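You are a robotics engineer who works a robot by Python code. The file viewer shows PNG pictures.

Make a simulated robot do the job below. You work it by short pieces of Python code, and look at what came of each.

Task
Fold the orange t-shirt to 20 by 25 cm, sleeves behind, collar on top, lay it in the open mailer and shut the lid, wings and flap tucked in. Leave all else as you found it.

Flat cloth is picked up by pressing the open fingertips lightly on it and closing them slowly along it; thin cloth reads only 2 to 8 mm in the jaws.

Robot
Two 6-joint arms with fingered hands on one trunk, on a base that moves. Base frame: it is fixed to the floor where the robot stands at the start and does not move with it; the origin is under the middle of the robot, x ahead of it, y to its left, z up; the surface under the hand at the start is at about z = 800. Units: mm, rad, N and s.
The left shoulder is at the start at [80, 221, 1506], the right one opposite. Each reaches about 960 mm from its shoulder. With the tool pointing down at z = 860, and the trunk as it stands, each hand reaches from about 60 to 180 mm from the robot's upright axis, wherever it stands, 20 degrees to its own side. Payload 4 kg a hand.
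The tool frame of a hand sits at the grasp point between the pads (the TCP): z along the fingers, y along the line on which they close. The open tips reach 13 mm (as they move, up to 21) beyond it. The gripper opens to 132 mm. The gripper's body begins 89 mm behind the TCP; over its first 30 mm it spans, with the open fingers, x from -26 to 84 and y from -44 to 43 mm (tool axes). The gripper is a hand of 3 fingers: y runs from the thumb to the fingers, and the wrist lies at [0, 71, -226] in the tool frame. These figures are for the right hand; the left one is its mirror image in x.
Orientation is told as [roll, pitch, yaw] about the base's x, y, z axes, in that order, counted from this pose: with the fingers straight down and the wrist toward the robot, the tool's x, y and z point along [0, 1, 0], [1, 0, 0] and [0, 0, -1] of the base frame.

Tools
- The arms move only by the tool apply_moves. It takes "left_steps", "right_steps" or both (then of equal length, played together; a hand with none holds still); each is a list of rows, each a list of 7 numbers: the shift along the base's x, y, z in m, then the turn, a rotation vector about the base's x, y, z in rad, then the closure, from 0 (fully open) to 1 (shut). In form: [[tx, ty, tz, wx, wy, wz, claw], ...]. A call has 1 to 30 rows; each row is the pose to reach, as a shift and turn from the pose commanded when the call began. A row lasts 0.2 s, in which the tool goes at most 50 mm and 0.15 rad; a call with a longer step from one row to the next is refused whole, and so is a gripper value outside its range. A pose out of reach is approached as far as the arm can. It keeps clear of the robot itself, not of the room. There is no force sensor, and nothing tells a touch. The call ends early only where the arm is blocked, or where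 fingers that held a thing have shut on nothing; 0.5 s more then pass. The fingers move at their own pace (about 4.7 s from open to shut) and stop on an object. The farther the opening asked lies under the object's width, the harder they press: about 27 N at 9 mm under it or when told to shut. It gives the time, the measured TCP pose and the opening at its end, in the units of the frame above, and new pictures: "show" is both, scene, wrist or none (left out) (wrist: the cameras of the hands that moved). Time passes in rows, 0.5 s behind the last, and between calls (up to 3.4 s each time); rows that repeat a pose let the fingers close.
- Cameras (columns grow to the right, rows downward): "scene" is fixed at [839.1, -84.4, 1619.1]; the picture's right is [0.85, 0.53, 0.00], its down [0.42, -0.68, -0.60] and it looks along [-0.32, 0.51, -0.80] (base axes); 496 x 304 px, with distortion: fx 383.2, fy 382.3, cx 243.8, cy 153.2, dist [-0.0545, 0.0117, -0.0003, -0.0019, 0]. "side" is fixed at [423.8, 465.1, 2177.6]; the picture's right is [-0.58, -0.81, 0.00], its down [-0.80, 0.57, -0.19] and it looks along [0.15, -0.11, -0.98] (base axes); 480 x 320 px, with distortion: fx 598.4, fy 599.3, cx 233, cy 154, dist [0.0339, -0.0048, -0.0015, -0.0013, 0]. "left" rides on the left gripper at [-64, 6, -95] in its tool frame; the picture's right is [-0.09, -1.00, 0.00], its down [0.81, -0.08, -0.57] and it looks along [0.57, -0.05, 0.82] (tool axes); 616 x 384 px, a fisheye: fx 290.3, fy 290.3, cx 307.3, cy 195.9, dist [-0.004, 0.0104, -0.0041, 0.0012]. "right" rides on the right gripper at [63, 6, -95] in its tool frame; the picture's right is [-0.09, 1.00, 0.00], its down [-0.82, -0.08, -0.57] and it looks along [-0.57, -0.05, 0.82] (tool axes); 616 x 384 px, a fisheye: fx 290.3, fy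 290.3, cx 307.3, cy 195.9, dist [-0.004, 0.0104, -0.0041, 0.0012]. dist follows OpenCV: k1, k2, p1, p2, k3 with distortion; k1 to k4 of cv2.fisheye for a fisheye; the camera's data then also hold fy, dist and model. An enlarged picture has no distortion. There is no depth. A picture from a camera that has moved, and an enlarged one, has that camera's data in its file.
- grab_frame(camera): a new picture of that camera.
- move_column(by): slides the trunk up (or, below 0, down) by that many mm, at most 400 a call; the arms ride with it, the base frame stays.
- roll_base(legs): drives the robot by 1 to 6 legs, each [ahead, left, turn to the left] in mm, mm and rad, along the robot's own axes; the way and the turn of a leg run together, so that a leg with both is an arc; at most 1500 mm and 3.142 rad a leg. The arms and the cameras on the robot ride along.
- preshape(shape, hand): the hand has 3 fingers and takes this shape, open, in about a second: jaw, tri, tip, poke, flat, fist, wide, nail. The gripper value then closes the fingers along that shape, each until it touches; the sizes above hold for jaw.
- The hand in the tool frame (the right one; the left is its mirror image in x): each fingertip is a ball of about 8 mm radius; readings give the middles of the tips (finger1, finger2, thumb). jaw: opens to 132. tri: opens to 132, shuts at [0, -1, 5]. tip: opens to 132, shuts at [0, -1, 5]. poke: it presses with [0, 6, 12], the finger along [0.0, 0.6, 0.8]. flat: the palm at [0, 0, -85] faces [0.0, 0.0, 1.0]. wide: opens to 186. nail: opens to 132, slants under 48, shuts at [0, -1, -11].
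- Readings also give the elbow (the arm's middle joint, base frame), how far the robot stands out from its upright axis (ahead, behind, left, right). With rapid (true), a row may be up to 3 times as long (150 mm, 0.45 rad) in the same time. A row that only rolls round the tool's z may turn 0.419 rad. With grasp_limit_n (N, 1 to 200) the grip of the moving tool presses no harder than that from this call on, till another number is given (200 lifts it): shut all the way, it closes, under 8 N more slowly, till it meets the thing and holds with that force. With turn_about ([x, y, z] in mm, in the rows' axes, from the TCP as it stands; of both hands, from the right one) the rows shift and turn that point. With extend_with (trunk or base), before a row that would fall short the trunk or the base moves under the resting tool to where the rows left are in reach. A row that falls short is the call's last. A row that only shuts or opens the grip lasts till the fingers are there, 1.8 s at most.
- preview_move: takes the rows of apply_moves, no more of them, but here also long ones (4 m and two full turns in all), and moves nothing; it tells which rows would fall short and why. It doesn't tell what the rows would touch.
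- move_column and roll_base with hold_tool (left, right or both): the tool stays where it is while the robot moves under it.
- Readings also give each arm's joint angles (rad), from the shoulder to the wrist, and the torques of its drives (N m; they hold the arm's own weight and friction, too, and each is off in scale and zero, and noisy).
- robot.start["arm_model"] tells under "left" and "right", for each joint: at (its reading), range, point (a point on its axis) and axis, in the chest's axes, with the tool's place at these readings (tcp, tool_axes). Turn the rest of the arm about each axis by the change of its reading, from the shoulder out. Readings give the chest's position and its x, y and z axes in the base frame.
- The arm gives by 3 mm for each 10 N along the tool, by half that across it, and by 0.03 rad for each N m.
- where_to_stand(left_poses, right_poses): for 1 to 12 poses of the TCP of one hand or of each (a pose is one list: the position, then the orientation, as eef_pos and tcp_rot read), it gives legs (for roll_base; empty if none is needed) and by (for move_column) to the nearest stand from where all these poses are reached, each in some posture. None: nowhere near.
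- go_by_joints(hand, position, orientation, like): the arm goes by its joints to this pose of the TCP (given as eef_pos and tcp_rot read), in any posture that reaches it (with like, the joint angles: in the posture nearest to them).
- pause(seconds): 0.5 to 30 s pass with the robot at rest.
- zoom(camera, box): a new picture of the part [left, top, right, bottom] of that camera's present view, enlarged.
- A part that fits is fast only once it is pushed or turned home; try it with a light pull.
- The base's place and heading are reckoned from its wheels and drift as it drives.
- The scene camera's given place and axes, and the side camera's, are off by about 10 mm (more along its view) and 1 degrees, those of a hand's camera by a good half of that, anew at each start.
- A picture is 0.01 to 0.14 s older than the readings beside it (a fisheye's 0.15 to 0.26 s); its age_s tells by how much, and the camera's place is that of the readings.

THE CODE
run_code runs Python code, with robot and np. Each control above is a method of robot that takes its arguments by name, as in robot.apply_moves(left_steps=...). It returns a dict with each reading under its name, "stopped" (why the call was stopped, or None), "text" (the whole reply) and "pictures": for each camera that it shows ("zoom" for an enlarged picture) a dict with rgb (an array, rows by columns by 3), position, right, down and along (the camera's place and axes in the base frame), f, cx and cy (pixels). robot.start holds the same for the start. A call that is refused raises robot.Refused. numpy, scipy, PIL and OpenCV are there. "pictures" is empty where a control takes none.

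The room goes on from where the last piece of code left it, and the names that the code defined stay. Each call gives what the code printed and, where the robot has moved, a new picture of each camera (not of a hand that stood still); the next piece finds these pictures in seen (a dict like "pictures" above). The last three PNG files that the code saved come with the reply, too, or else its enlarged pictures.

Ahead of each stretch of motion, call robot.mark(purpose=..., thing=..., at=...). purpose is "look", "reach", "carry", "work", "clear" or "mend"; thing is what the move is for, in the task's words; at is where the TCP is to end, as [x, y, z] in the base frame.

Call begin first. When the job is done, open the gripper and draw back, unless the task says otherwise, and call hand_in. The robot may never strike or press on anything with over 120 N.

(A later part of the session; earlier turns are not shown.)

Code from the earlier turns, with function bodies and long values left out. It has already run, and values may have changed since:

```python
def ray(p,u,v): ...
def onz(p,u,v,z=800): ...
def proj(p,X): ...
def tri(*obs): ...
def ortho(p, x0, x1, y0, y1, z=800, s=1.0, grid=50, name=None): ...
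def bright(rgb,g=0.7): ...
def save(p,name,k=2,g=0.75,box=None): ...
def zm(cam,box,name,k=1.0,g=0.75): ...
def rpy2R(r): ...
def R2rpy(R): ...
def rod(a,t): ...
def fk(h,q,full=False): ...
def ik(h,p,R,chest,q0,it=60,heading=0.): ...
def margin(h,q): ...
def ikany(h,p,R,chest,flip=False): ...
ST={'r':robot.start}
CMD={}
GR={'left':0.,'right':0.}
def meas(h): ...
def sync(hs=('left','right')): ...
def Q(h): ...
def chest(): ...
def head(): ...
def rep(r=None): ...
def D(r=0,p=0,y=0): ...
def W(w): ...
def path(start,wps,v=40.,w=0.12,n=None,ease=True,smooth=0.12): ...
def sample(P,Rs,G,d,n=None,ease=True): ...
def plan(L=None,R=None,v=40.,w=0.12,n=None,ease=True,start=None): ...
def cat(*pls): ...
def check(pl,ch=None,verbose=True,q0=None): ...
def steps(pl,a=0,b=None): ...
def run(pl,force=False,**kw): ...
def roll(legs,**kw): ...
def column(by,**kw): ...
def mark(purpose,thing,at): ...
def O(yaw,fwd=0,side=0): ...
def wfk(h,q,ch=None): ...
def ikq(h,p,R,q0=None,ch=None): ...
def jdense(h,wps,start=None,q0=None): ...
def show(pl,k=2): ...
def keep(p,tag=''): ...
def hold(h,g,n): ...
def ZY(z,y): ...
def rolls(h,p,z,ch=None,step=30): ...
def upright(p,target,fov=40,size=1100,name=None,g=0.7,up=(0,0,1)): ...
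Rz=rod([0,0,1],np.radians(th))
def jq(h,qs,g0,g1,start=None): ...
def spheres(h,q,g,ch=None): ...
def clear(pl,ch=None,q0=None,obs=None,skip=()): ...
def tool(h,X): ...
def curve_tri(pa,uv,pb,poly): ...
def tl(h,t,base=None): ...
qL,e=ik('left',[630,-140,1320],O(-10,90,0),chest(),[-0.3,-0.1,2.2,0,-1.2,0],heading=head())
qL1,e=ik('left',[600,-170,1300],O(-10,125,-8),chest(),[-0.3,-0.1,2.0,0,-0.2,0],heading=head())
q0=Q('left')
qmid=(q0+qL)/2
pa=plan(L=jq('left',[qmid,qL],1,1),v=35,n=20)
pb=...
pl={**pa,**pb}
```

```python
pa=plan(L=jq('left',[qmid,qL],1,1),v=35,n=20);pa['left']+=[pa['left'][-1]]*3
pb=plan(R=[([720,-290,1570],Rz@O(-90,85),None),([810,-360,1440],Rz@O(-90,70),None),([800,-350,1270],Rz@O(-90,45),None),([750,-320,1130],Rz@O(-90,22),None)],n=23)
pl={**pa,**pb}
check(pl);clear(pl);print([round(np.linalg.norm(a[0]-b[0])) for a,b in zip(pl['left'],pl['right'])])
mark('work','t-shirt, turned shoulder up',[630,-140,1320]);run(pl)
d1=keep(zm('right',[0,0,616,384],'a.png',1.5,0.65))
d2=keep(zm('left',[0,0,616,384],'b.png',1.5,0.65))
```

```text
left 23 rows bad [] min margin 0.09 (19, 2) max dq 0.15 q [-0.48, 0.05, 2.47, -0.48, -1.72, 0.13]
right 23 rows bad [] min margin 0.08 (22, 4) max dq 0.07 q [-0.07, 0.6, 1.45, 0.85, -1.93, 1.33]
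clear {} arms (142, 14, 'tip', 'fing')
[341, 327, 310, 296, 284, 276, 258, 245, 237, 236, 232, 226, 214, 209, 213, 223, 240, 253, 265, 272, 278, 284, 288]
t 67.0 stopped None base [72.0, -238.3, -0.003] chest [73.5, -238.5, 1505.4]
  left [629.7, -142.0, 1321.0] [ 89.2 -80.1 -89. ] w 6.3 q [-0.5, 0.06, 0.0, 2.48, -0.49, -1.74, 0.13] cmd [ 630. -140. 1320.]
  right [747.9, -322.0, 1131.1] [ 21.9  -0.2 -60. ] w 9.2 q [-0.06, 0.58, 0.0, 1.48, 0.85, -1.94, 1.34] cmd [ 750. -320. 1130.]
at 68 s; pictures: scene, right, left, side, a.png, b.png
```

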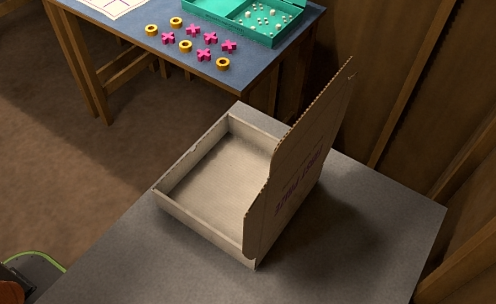

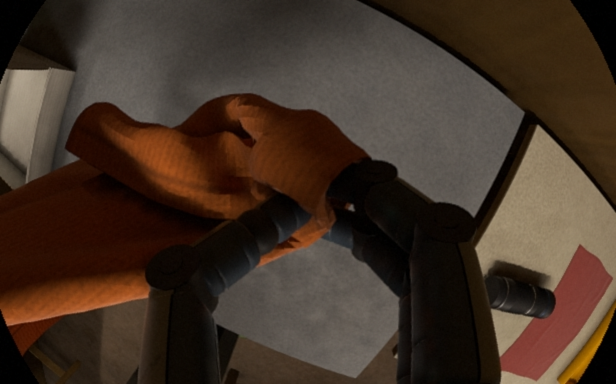

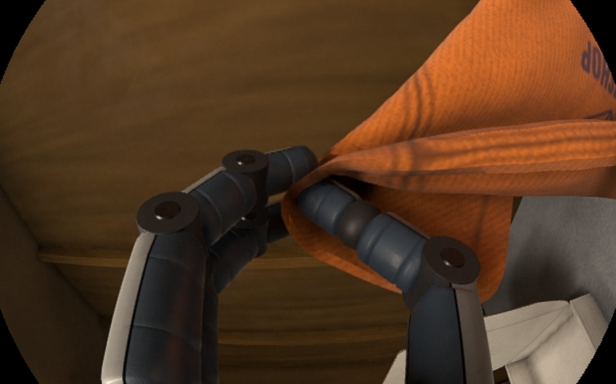

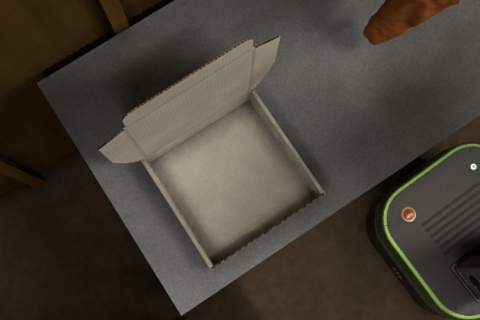

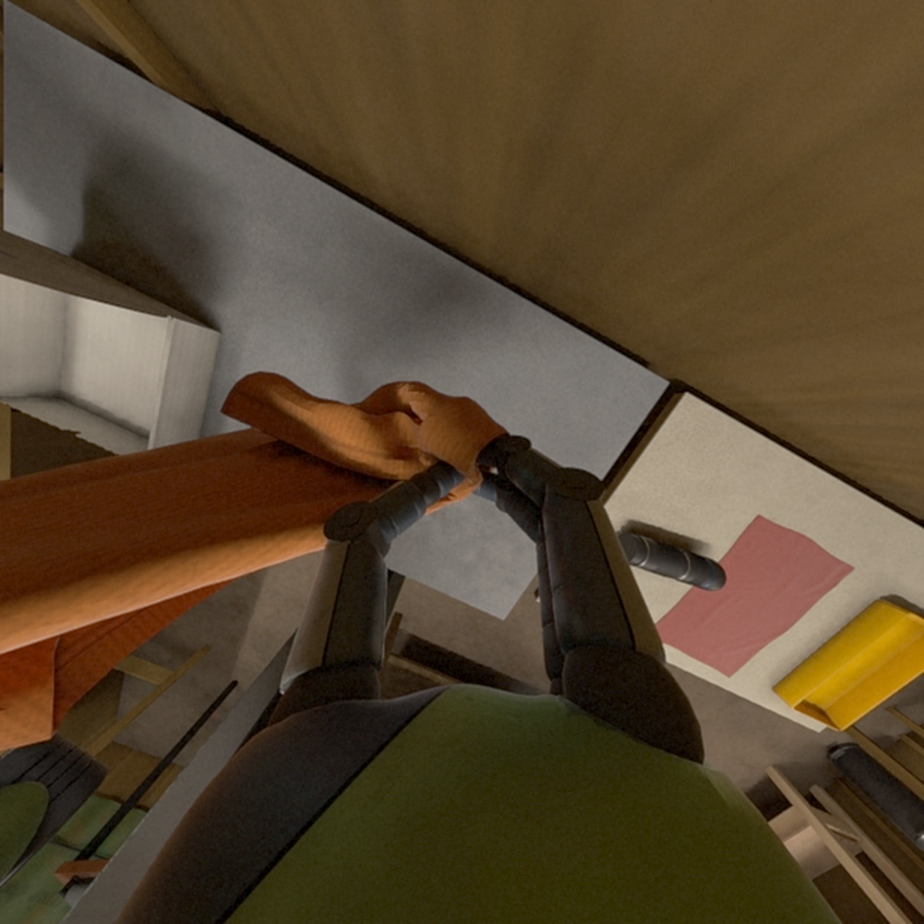

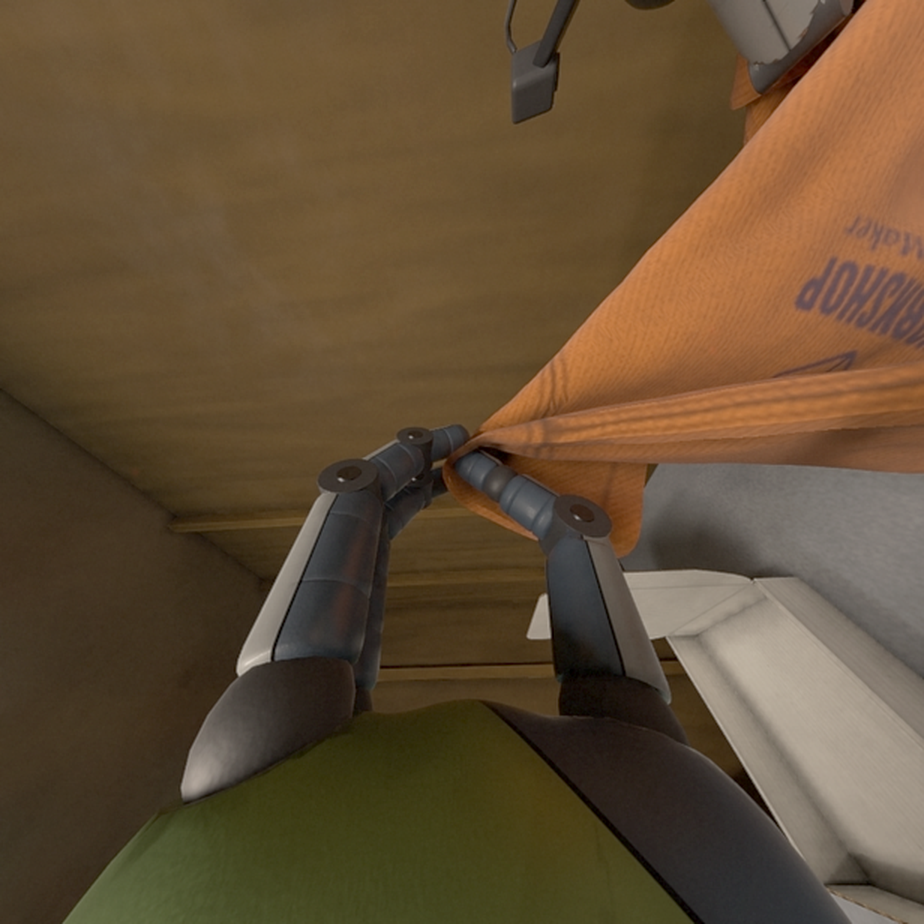

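```python
Rr2=ZY([0.62,0.76,-0.2],[0.79,-0.6,0])
p1=plan(R=[(None,None,W(55))],n=7,ease=False)
p2=plan(R=[([700,-400,1160],Rz@O(-90,35),W(70)),([500,-370,1030],Rr2,W(60))],v=35,start=p1)
pl=cat(p1,p2);check(pl);clear(pl)
mark('reach','other shoulder of the t-shirt',[500,-370,1030]);run(pl)
e1=keep(zm('right',[0,0,616,384],'a.png',2,0.65))
e2=keep(zm('left',[300,0,616,384],'b.png',1.5,0.65))
```

```text
right 19 rows bad [(18, np.float64(0.015))] min margin 0.00 (18, 4) max dq 0.19 q [0.44, -0.23, 1.74, 1.37, -2.01, -0.01]
clear {} arms (154, 0, 'cam', 'fore')
right 19 rows bad [(18, np.float64(0.015))] min margin 0.00 (18, 4) max dq 0.19 q [0.44, -0.23, 1.74, 1.37, -2.01, -0.01]
Traceback (most recent call last):
  File "code33", line 6, in <module>
    mark('reach','other shoulder of the t-shirt',[500,-370,1030]);run(pl)
                                                                  ~~~^^^^
  File "code7", line 77, in run
    check(pl);raise RuntimeError('not reachable')
              ^^^^^^^^^^^^^^^^^^^^^^^^^^^^^^^^^^^
RuntimeError: not reachable
at 68 s; pictures: none, as the robot has not moved
```

```python
Rr2=ZY([0.8,0.58,-0.15],[0.58,-0.8,0])
p1=plan(R=[(None,None,W(55))],n=7,ease=False)
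p2=plan(R=[([700,-400,1160],Rz@O(-90,35),W(70)),([470,-340,1030],Rr2,W(60))],v=35,start=p1)
pl=cat(p1,p2);check(pl);clear(pl)
mark('reach','other shoulder of the t-shirt',[470,-340,1030]);run(pl)
e1=keep(zm('right',[0,0,616,384],'a.png',2,0.65))
e2=keep(zm('left',[300,0,616,384],'b.png',1.5,0.65))
```

```text
right 20 rows bad [] min margin 0.02 (10, 4) max dq 0.20 q [0.35, -0.48, 1.89, 1.44, -1.67, -0.07]
clear {} arms (154, 0, 'cam', 'fore')
t 74.5 stopped None base [72.0, -238.3, -0.003] chest [71.5, -238.7, 1505.4]
  left [630.0, -142.3, 1321.0] [ 89.1 -80.1 -88.9] w 6.3 q [-0.5, 0.06, 0.0, 2.47, -0.49, -1.74, 0.13] cmd [ 630. -140. 1320.]
  right [508.9, -352.8, 1054.3] [ 73.6   0.2 -55.4] w 60.1 q [0.33, -0.4, 0.0, 2.0, 1.36, -1.66, 0.2] cmd [ 470. -340. 1030.]
at 75 s; pictures: scene, right, side, a.png, b.png
```

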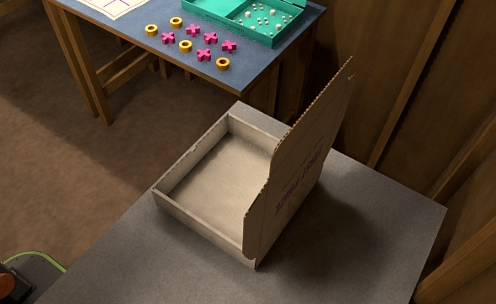

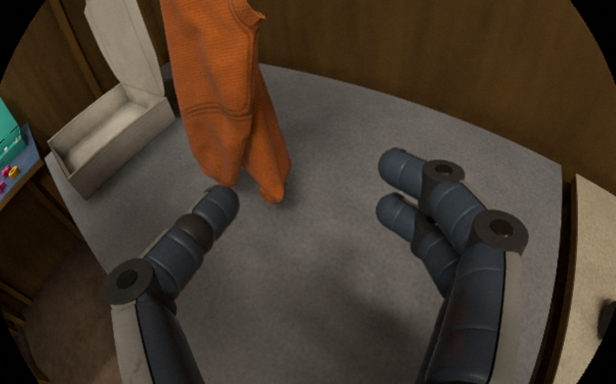

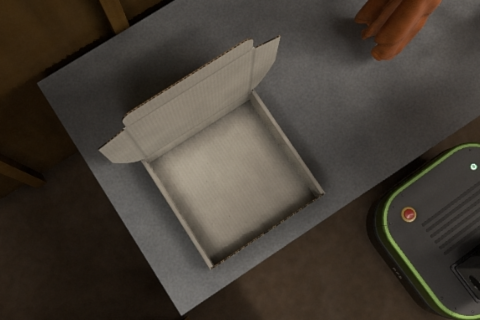

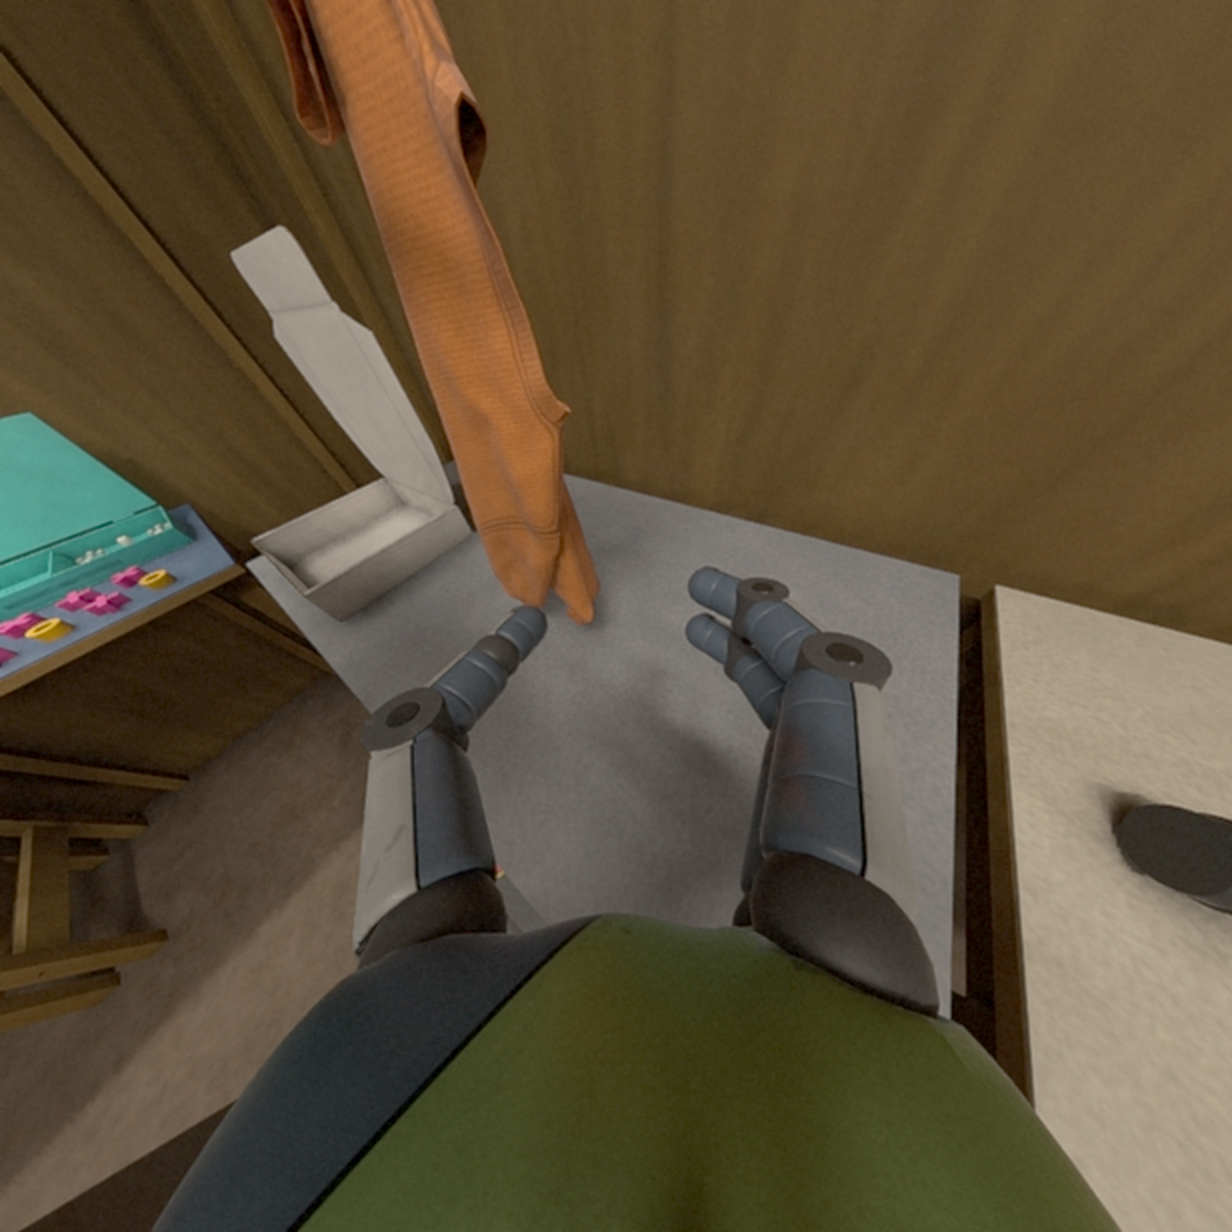

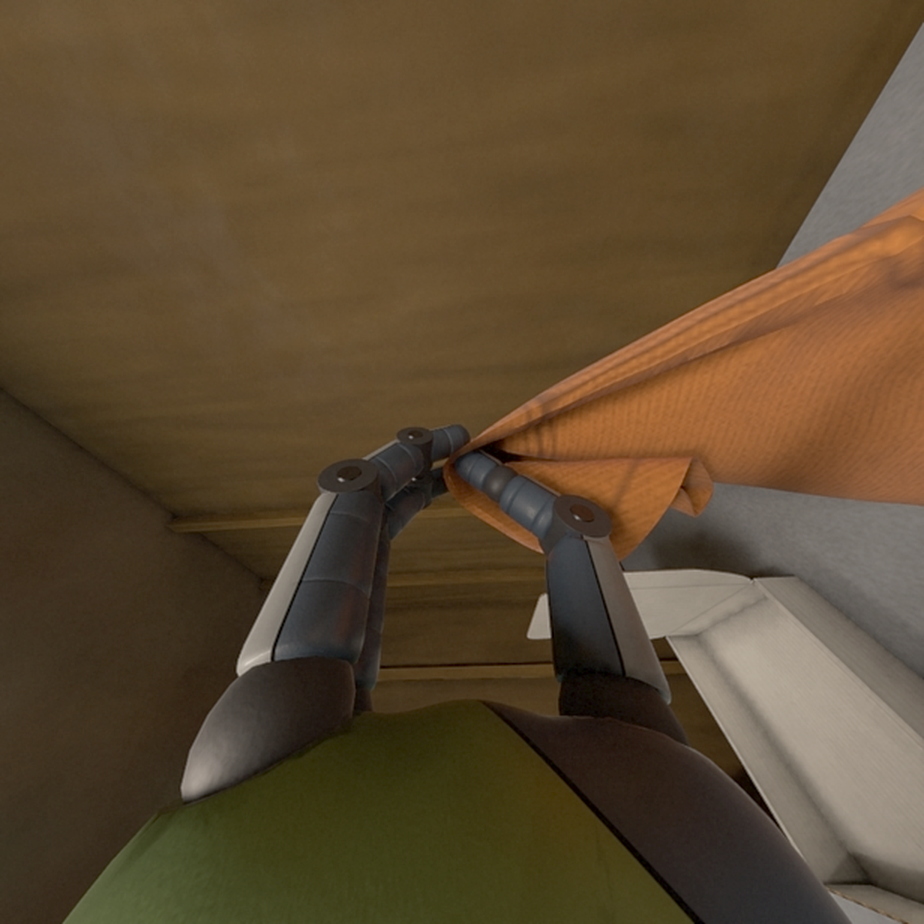

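```python
print(ST['r']['text'])
e3=keep(zm('right',[140,0,340,200],'a.png',2,0.65));print(e3['position'],e1['position'])
e4=keep(zm('side',[340,0,460,80],'b.png',2,0.65))
e5=keep(zm('left',[450,0,616,260],'c.png',1.5,0.65))
```

```text
clock: 74.5
left_eef_pos: [630.0, -142.3, 1321.0]
left_tcp_rot: [1.555, -1.398, -1.552]
left_grip_width: 6.3
left_shape: jaw
left_fingertips: [[-11.6, 6.5, 3.2], [12.2, 4.5, 3.1], [0.7, -2.8, -1.4]]
left_joint angles: [-0.497, 0.061, 0.0, 2.47, -0.49, -1.737, 0.133]
left_joint torques: [0.0, 8.52, 1.25, 5.8, -0.43, 0.83, 0.05]
left_elbow: [203.0, -46.0, 1134.0]
right_eef_pos: [508.9, -352.8, 1054.3]
right_tcp_rot: [1.285, 0.003, -0.967]
right_grip_width: 60.1
right_shape: jaw
right_fingertips: [[12.9, 37.0, 5.4], [-12.1, 37.9, 4.6], [-0.4, -38.1, 3.7]]
right_joint angles: [0.328, -0.4, 0.0, 2.004, 1.356, -1.655, 0.204]
right_joint torques: [0.04, 1.24, 0.46, 8.22, 1.17, -0.09, -0.2]
right_elbow: [45.0, -423.0, 1145.0]
right hand out of reach, approached as far as the arm can: row 18 (row 18: the arm would meet the robot's body; short by 11.0 mm and 0.035 rad)
right joints allow a turn about the tool's z of: [0.0, -3.316]
trunk travel left (down, up): [-758.0, 82.0]
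robot x, y, heading: [72.0, -238.3, -0.003]
stands out: [580.0, 290.0, 320.0, 350.0]
chest position: [71.5, -238.7, 1505.4]
chest axes: [[1.0, 0.0003, -0.0014], [-0.0003, 1.0, 0.0003], [0.0014, -0.0003, 1.0]]
[ 451.1 -399.5 1141.4] [ 451.4 -399.6 1141.3]
at 75 s; pictures: a.png, b.png, c.png
```

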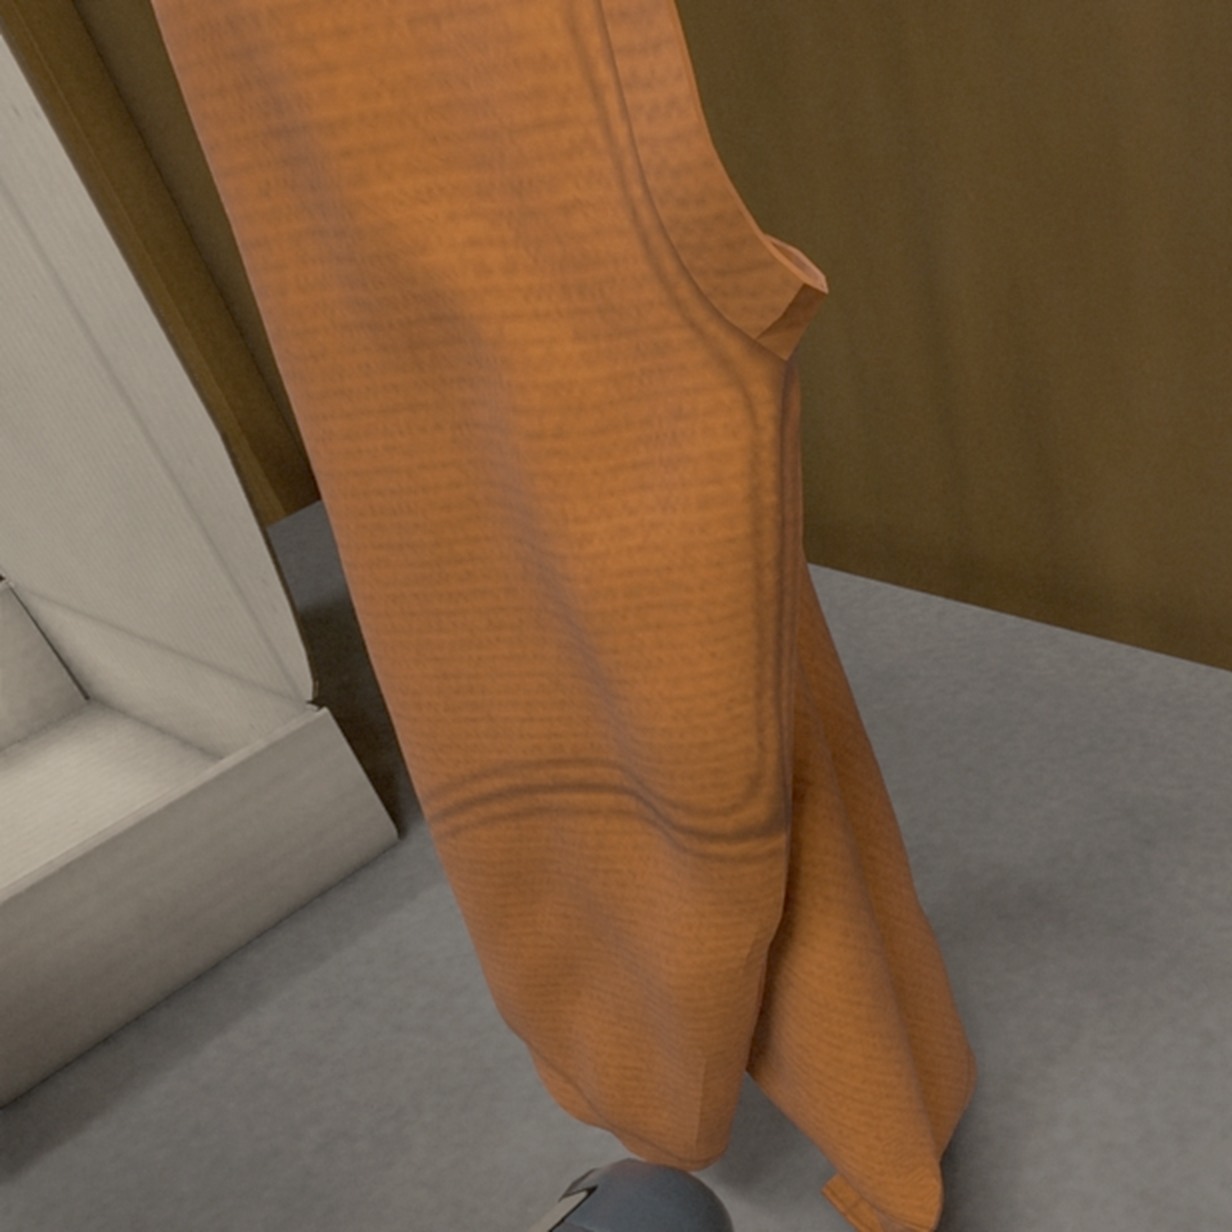

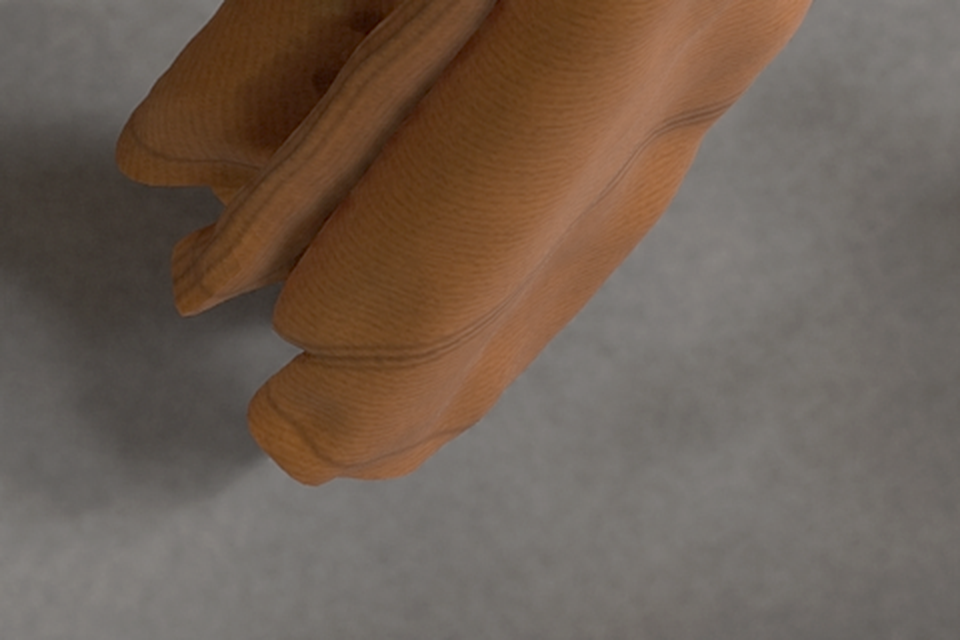

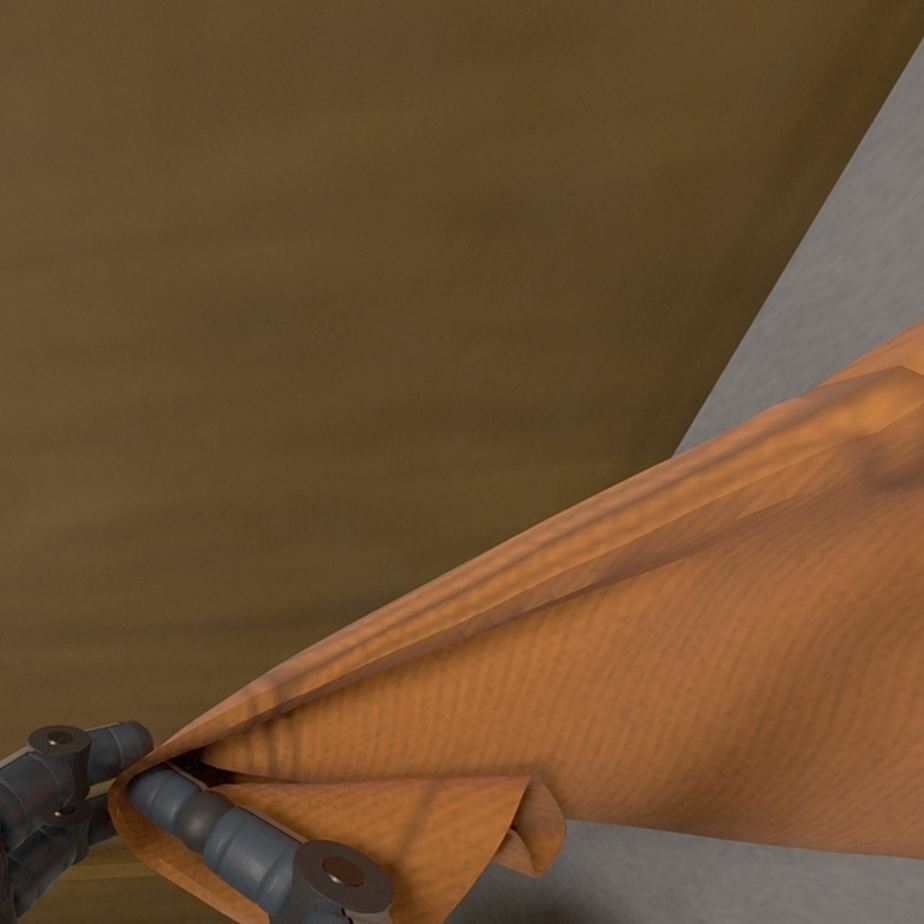

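```python
sync(['right'])
print(robot.preview_move(right_steps=[[0,0,0,0,0,0,GR['right']]])['text'])
p,R=meas('right');print([p+R@np.array(t) for t in ST['r']['right_fingertips']])
def run(pl,force=False,**kw):
    if not check(pl,verbose=False) and not force:
        check(pl);raise RuntimeError('not reachable')
    n=len(next(iter(pl.values())));k=int(np.ceil(n/30));per=int(np.ceil(n/k))
    for a in range(0,n,per):
        b=min(n,a+per);st=steps(pl,a,b)
        t=robot.preview_move(**st)['text']
        if 'every row is in reach' not in t and not force: print(t);raise RuntimeError('preview')
        r=robot.apply_moves(**st,**kw);ST['r']=r
        for h in pl: CMD[h]=pl[h][b-1][:2];GR[h]=pl[h][b-1][2]
        if r['stopped'] or 'out of reach' in r['text']:
            print(r['text']);sync(list(pl));rep();raise RuntimeError('stopped')
    rep();return r
def pv(pl): 
    n=len(next(iter(pl.values())));k=int(np.ceil(n/30))
    t=robot.preview_move(**steps({h:(pl[h][k-1::k] if k>1 else pl[h]) for h in pl}))['text'];print([l for l in t.split('\n') if 'fingertips' not in l])
print('seam',tri((e3,786/2,830/2),(e4,735/2,103/2)))
print('seam mid',tri((e3,635/2,790/2),(e4,655/2,135/2)))
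print('cuff top',tri((e3,700/2,1170/2),(e4,480/2,425/2)))
o,d=ray(e3,786/2,830/2);print([o+d*t for t in (280,310,340,370)])
```

```text
every row is in reach
right fingertips at the last pose, as now bent (base frame): [[537.0, -379.0, 1064.0], [532.0, -383.0, 1041.0], [490.0, -318.0, 1053.0]]
[array([ 537.2, -378.3, 1065. ]), array([ 531.2, -383.4, 1041.3]), array([ 490.1, -319.5, 1053. ])]
seam (array([ 618. , -198.5,  968.5]), [2.9, 2.9])
seam mid (array([ 614.7, -166.1,  977.5]), [5.0, 5.0])
cuff top (array([ 599. , -141.7,  840.5]), [1.9, 1.9])
[array([ 602.4, -220.9,  987.7]), array([ 618.6, -201.8,  971.3]), array([ 634.8, -182.7,  954.8]), array([ 651.1, -163.5,  938.4])]
at 75 s; pictures: scene, side
```

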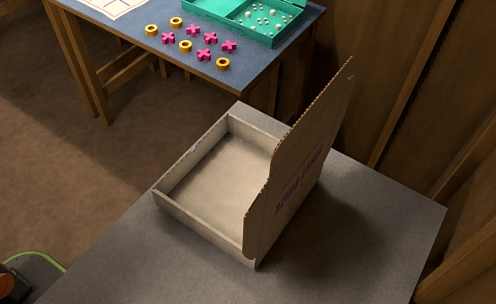

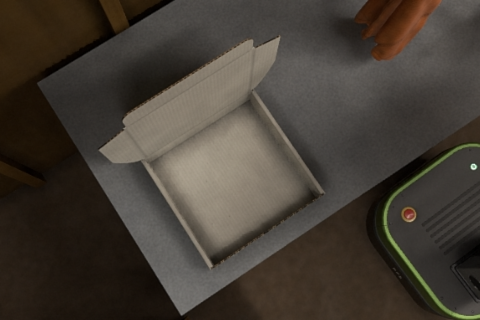

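```python
Rg=ZY([0.45,0.87,-0.2],[0.87,-0.45,0])
G=np.array([612,-188,922.]);pre=G-70*Rg[:,2]
pl=plan(R=[(pre,Rg,W(50))],v=30);check(pl);clear(pl);pv(pl)
```

```text
right 8 rows bad [] min margin 0.24 (7, 4) max dq 0.17 q [0.04, 0.14, 1.07, 1.32, -1.77, -0.28]
clear {('right', 'table'): (113, 7, 'wrist')} arms (229, 0, 'cam', 'cam')
['every row is in reach']
at 75 s; pictures: scene, side
```

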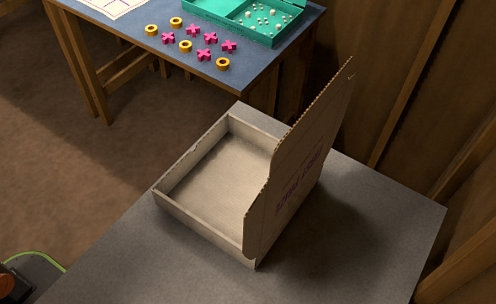

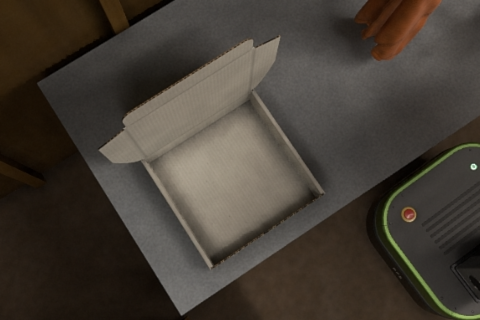

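```python
mark('reach','other shoulder of the t-shirt',pre);run(pl)
f1=keep(zm('right',[150,0,470,280],'a.png',2,0.65))
```

```text
t 77.2 stopped None base [72.0, -238.3, -0.003] chest [72.6, -238.6, 1505.4]
  left [629.4, -142.3, 1321.2] [ 89.2 -80.1 -89. ] w 6.3 q [-0.5, 0.06, 0.0, 2.47, -0.49, -1.74, 0.13] cmd [ 630. -140. 1320.]
  right [579.8, -248.9, 935.8] [ 78.2   0.3 -27.2] w 50.2 q [0.05, 0.12, 0.0, 1.09, 1.32, -1.78, -0.27] cmd [ 580.5 -248.9  936. ]
at 77 s; pictures: scene, right, side, a.png
```

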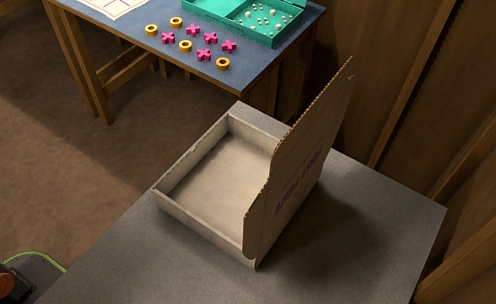

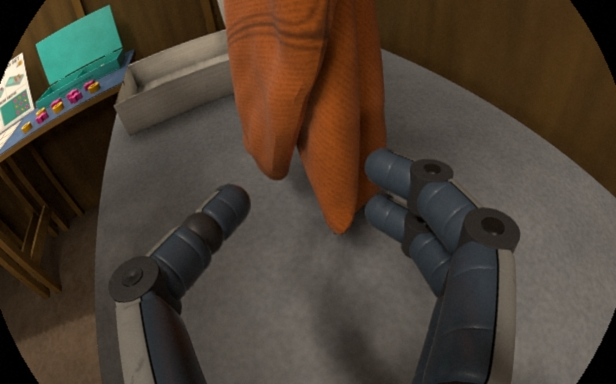

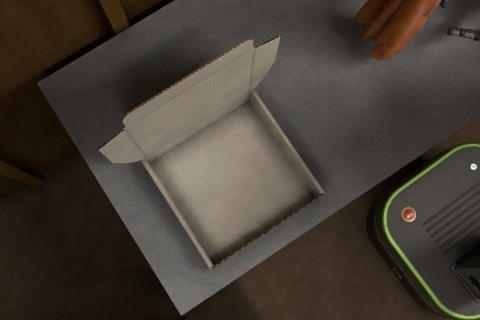

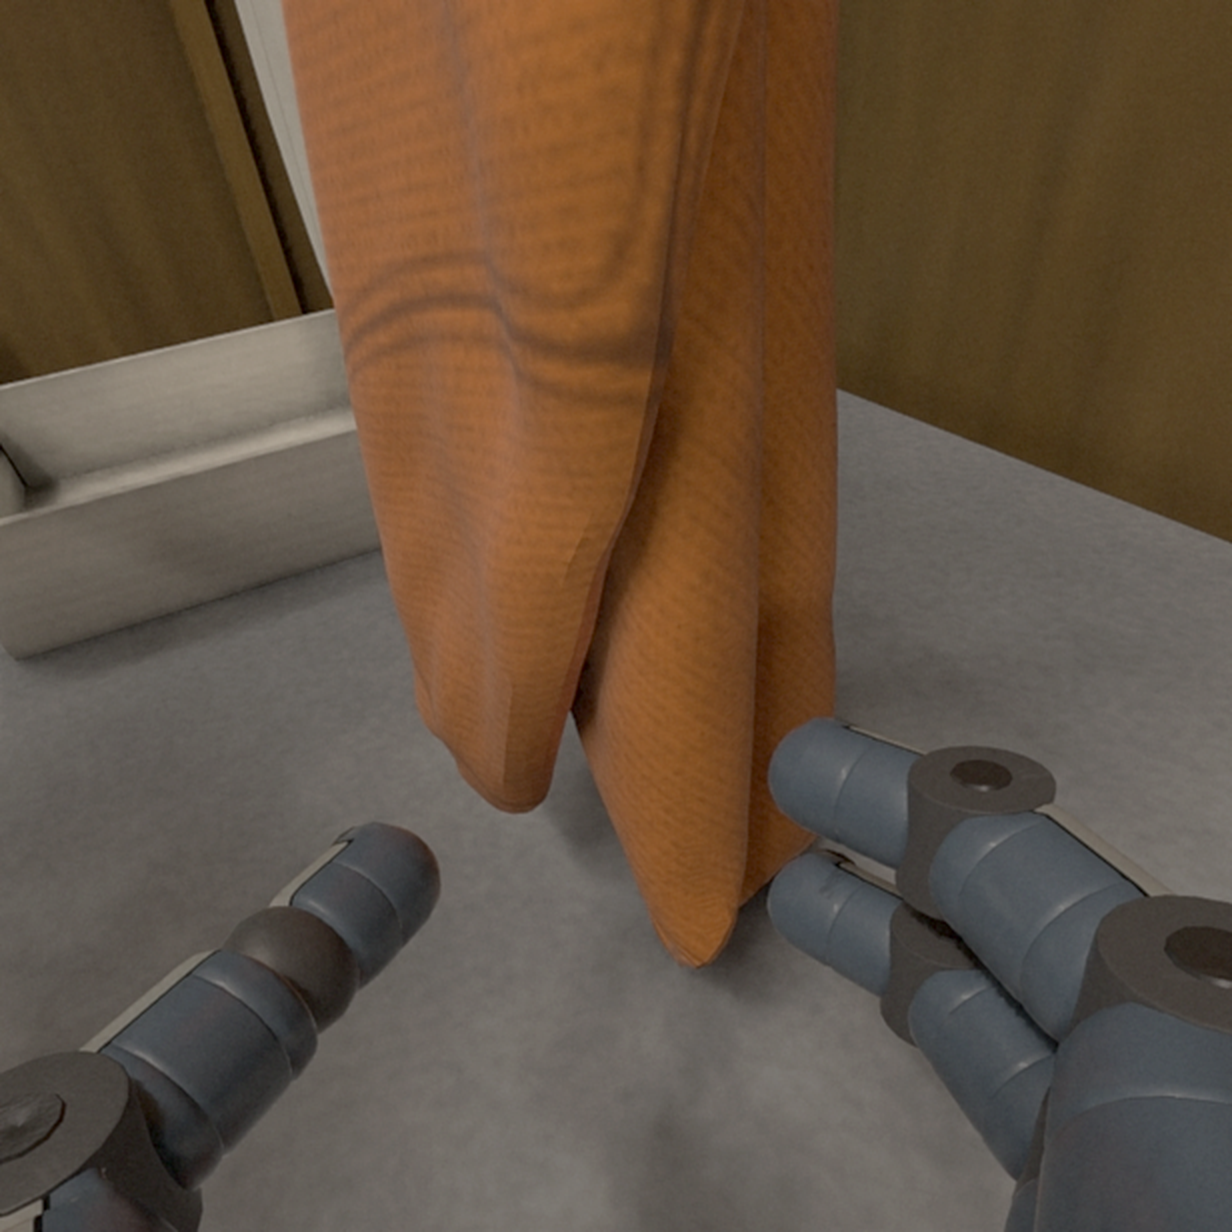

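```python
for nm,a,b in [('seam',(784,830),(655,350)),('seam kink',(640,792),(500,310)),('edge kink',(768,945),(595,530)),('cuff top',(700,1168),(520,810)),('hem tip',(925,1232),(700,965))]:
    X,e=tri((e3,a[0]/2,a[1]/2),(f1,b[0]/2,b[1]/2));print(nm,X,e,tool('right',X))
poly=np.array([(800,560),(835,720),(870,850),(905,1000),(940,1170)])/2
for uv in [(760,400),(758,600),(750,800)]:
    X,e,q=curve_tri(f1,np.array(uv)/2,e3,poly);print('fold',uv,X,e,q*2,tool('right',X))
```

```text
seam [ 610.9 -212.1  980.7] [1.3, 1.3] [53.6 10.6 36.7]
seam kink [ 605.8 -172.5  980.5] [0.0, 0.0] [ 60. -12.  69.]
edge kink [ 600.9 -207.6  955.9] [1.9, 1.9] [29.1 -0.2 41.3]
cuff top [ 598.2 -140.4  841.5] [1.3, 1.3] [-71.1 -32.8 122. ]
hem tip [ 621.  -208.4  824.1] [0.5, 0.5] [-98.   18.7  76.5]
fold (760, 400) [ 623.6 -221.3  974.3] 0.0 [864.5 829.5] [46.9 26.1 35.7]
fold (758, 600) [ 627.5 -217.7  940.2] 0.2 [890.3 936.8] [14.6 28.1 47.6]
fold (750, 800) [ 635.3 -208.3  881.4] 0.3 [ 919.7 1071.6] [-40.5  31.1  71.3]
at 77 s; pictures: none, as the robot has not moved
```

```python
pl=plan(R=[(tl('right',[15,-10,30]),None,W(31)),(tl('right',[15,-11,68]),None,W(30))],v=13)
check(pl);mark('reach','other shoulder of the t-shirt',pl['right'][-1][0]);run(pl)
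f2=keep(zm('right',[190,40,430,280],'a.png',2,0.6))
```

```text
right 8 rows bad [] min margin 0.25 (0, 4) max dq 0.04 q [-0.12, 0.21, 0.97, 1.39, -1.61, -0.27]
t 79.4 stopped None base [72.0, -238.3, -0.003] chest [72.5, -238.4, 1505.4]
  left [629.4, -142.1, 1321.3] [ 89.2 -80.1 -89.1] w 6.3 q [-0.5, 0.06, 0.0, 2.47, -0.49, -1.74, 0.13] cmd [ 630. -140. 1320.]
  right [601.7, -181.6, 936.2] [ 78.1   0.3 -27.2] w 30.7 q [-0.12, 0.2, 0.0, 0.99, 1.38, -1.62, -0.26] cmd [ 602.6 -182.   936.8]
at 80 s; pictures: scene, right, side, a.png
```

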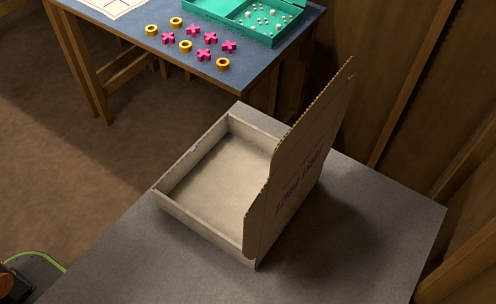

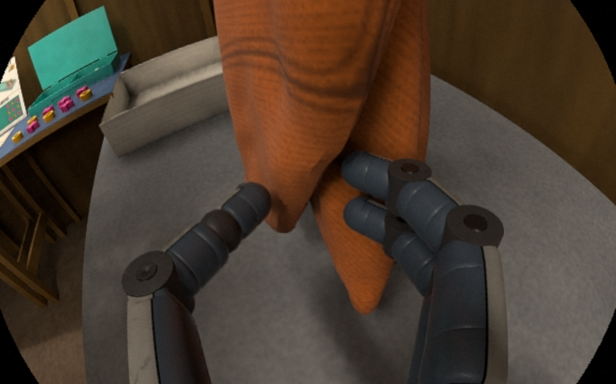

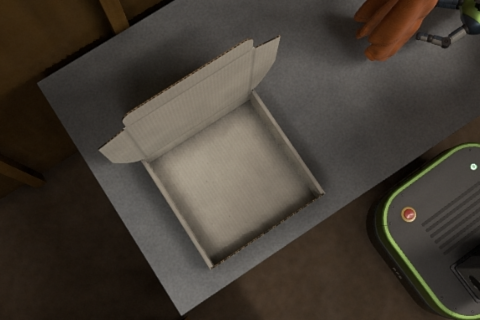

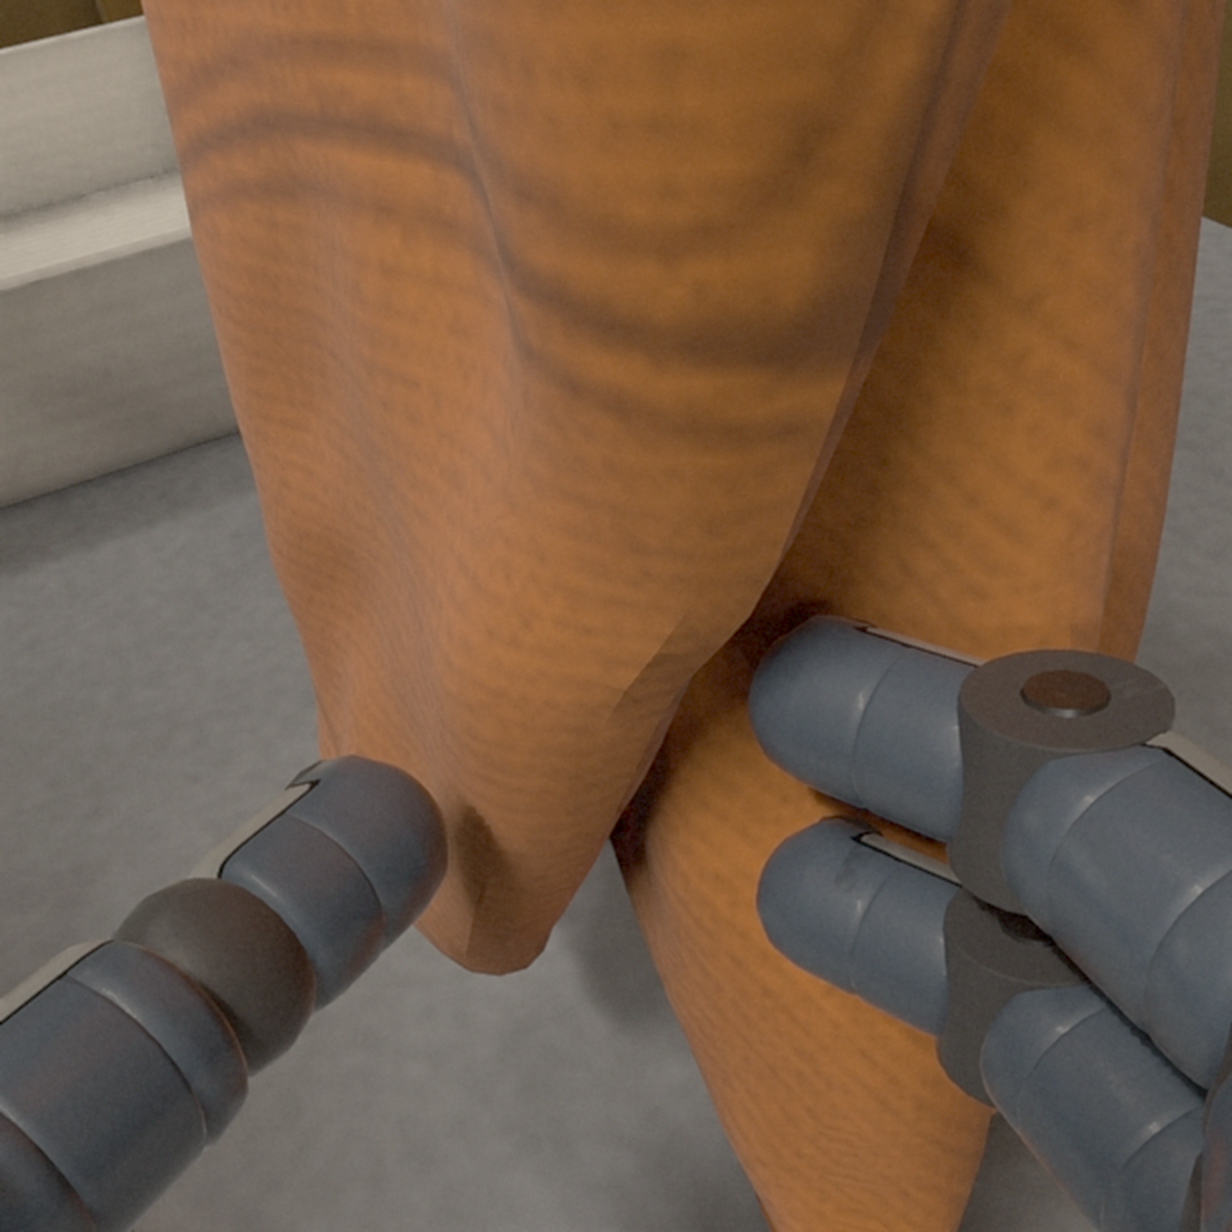

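```python
for nm,uv,z in [('seam',(850,350),980.7),('seam kink',(505,270),980.5),('edge kink',(675,650),955.9),('cuff',(505,970),841.5)]:
    X=onz(f2,uv[0]/2,uv[1]/2,z);print(nm,X,tool('right',X))
p,R=meas('right')
for t in ST['r']['right_fingertips']: print(t,proj(f2,p+R@np.array(t))*2)
s1=keep(zm('side',[380,0,470,70],'b.png',2.5,0.6))
```

```text
seam [ 613.4 -199.   980.7] [ 41.5  18.2 -19.1]
seam kink [ 602.2 -174.9  980.5] [44.6 -2.9 -3.1]
edge kink [ 605.2 -190.3  955.9] [ 18.    7.  -10.1]
cuff [ 602.1 -126.1  841.5] [-82.6 -24.6  68.1]
[11.5, 23.0, 4.8] [[853.3 622.4]]
[-12.9, 22.9, 4.8] [[846.2 844.9]]
[-0.2, -23.7, 4.3] [[355.9 776.8]]
at 80 s; pictures: b.png
```

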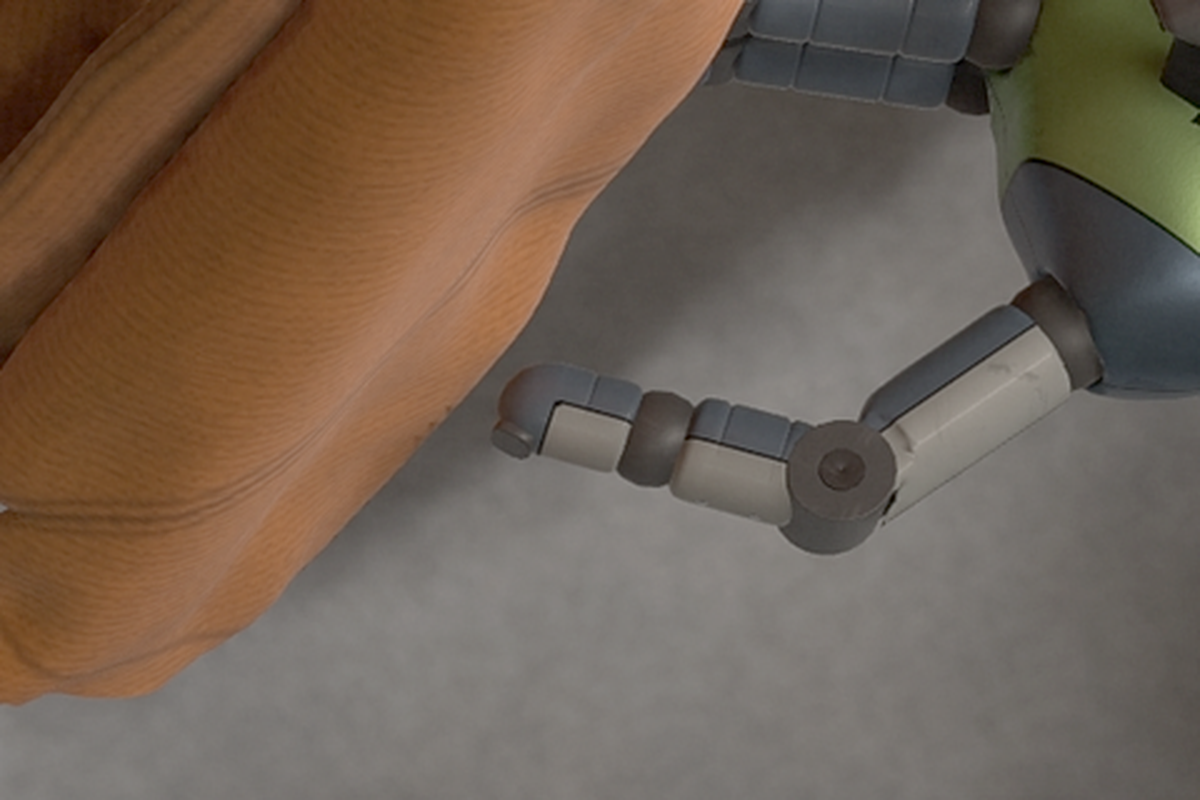

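```python
pl=plan(R=[(tl('right',[11,4,15]),None,None)],n=3)
pl=cat(pl,plan(R=[(None,None,1.0)],n=5,ease=False,start=pl));pl['right']+=[pl['right'][-1]]*2
mark('reach','other shoulder of the t-shirt',pl['right'][-1][0]);run(pl)
f3=keep(zm('right',[190,40,430,280],'a.png',2,0.6))
```

```text
t 83.3 stopped None base [72.0, -238.3, -0.003] chest [72.6, -238.4, 1505.4]
  left [629.5, -142.1, 1321.2] [ 89.2 -80.1 -89. ] w 6.3 q [-0.5, 0.06, 0.0, 2.47, -0.49, -1.74, 0.13] cmd [ 630. -140. 1320.]
  right [613.0, -168.4, 943.7] [ 78.    0.3 -27.2] w 8.2 q [-0.14, 0.23, 0.0, 0.98, 1.39, -1.6, -0.24] cmd [ 613.9 -168.7  944.5]
at 84 s; pictures: scene, right, side, a.png
```

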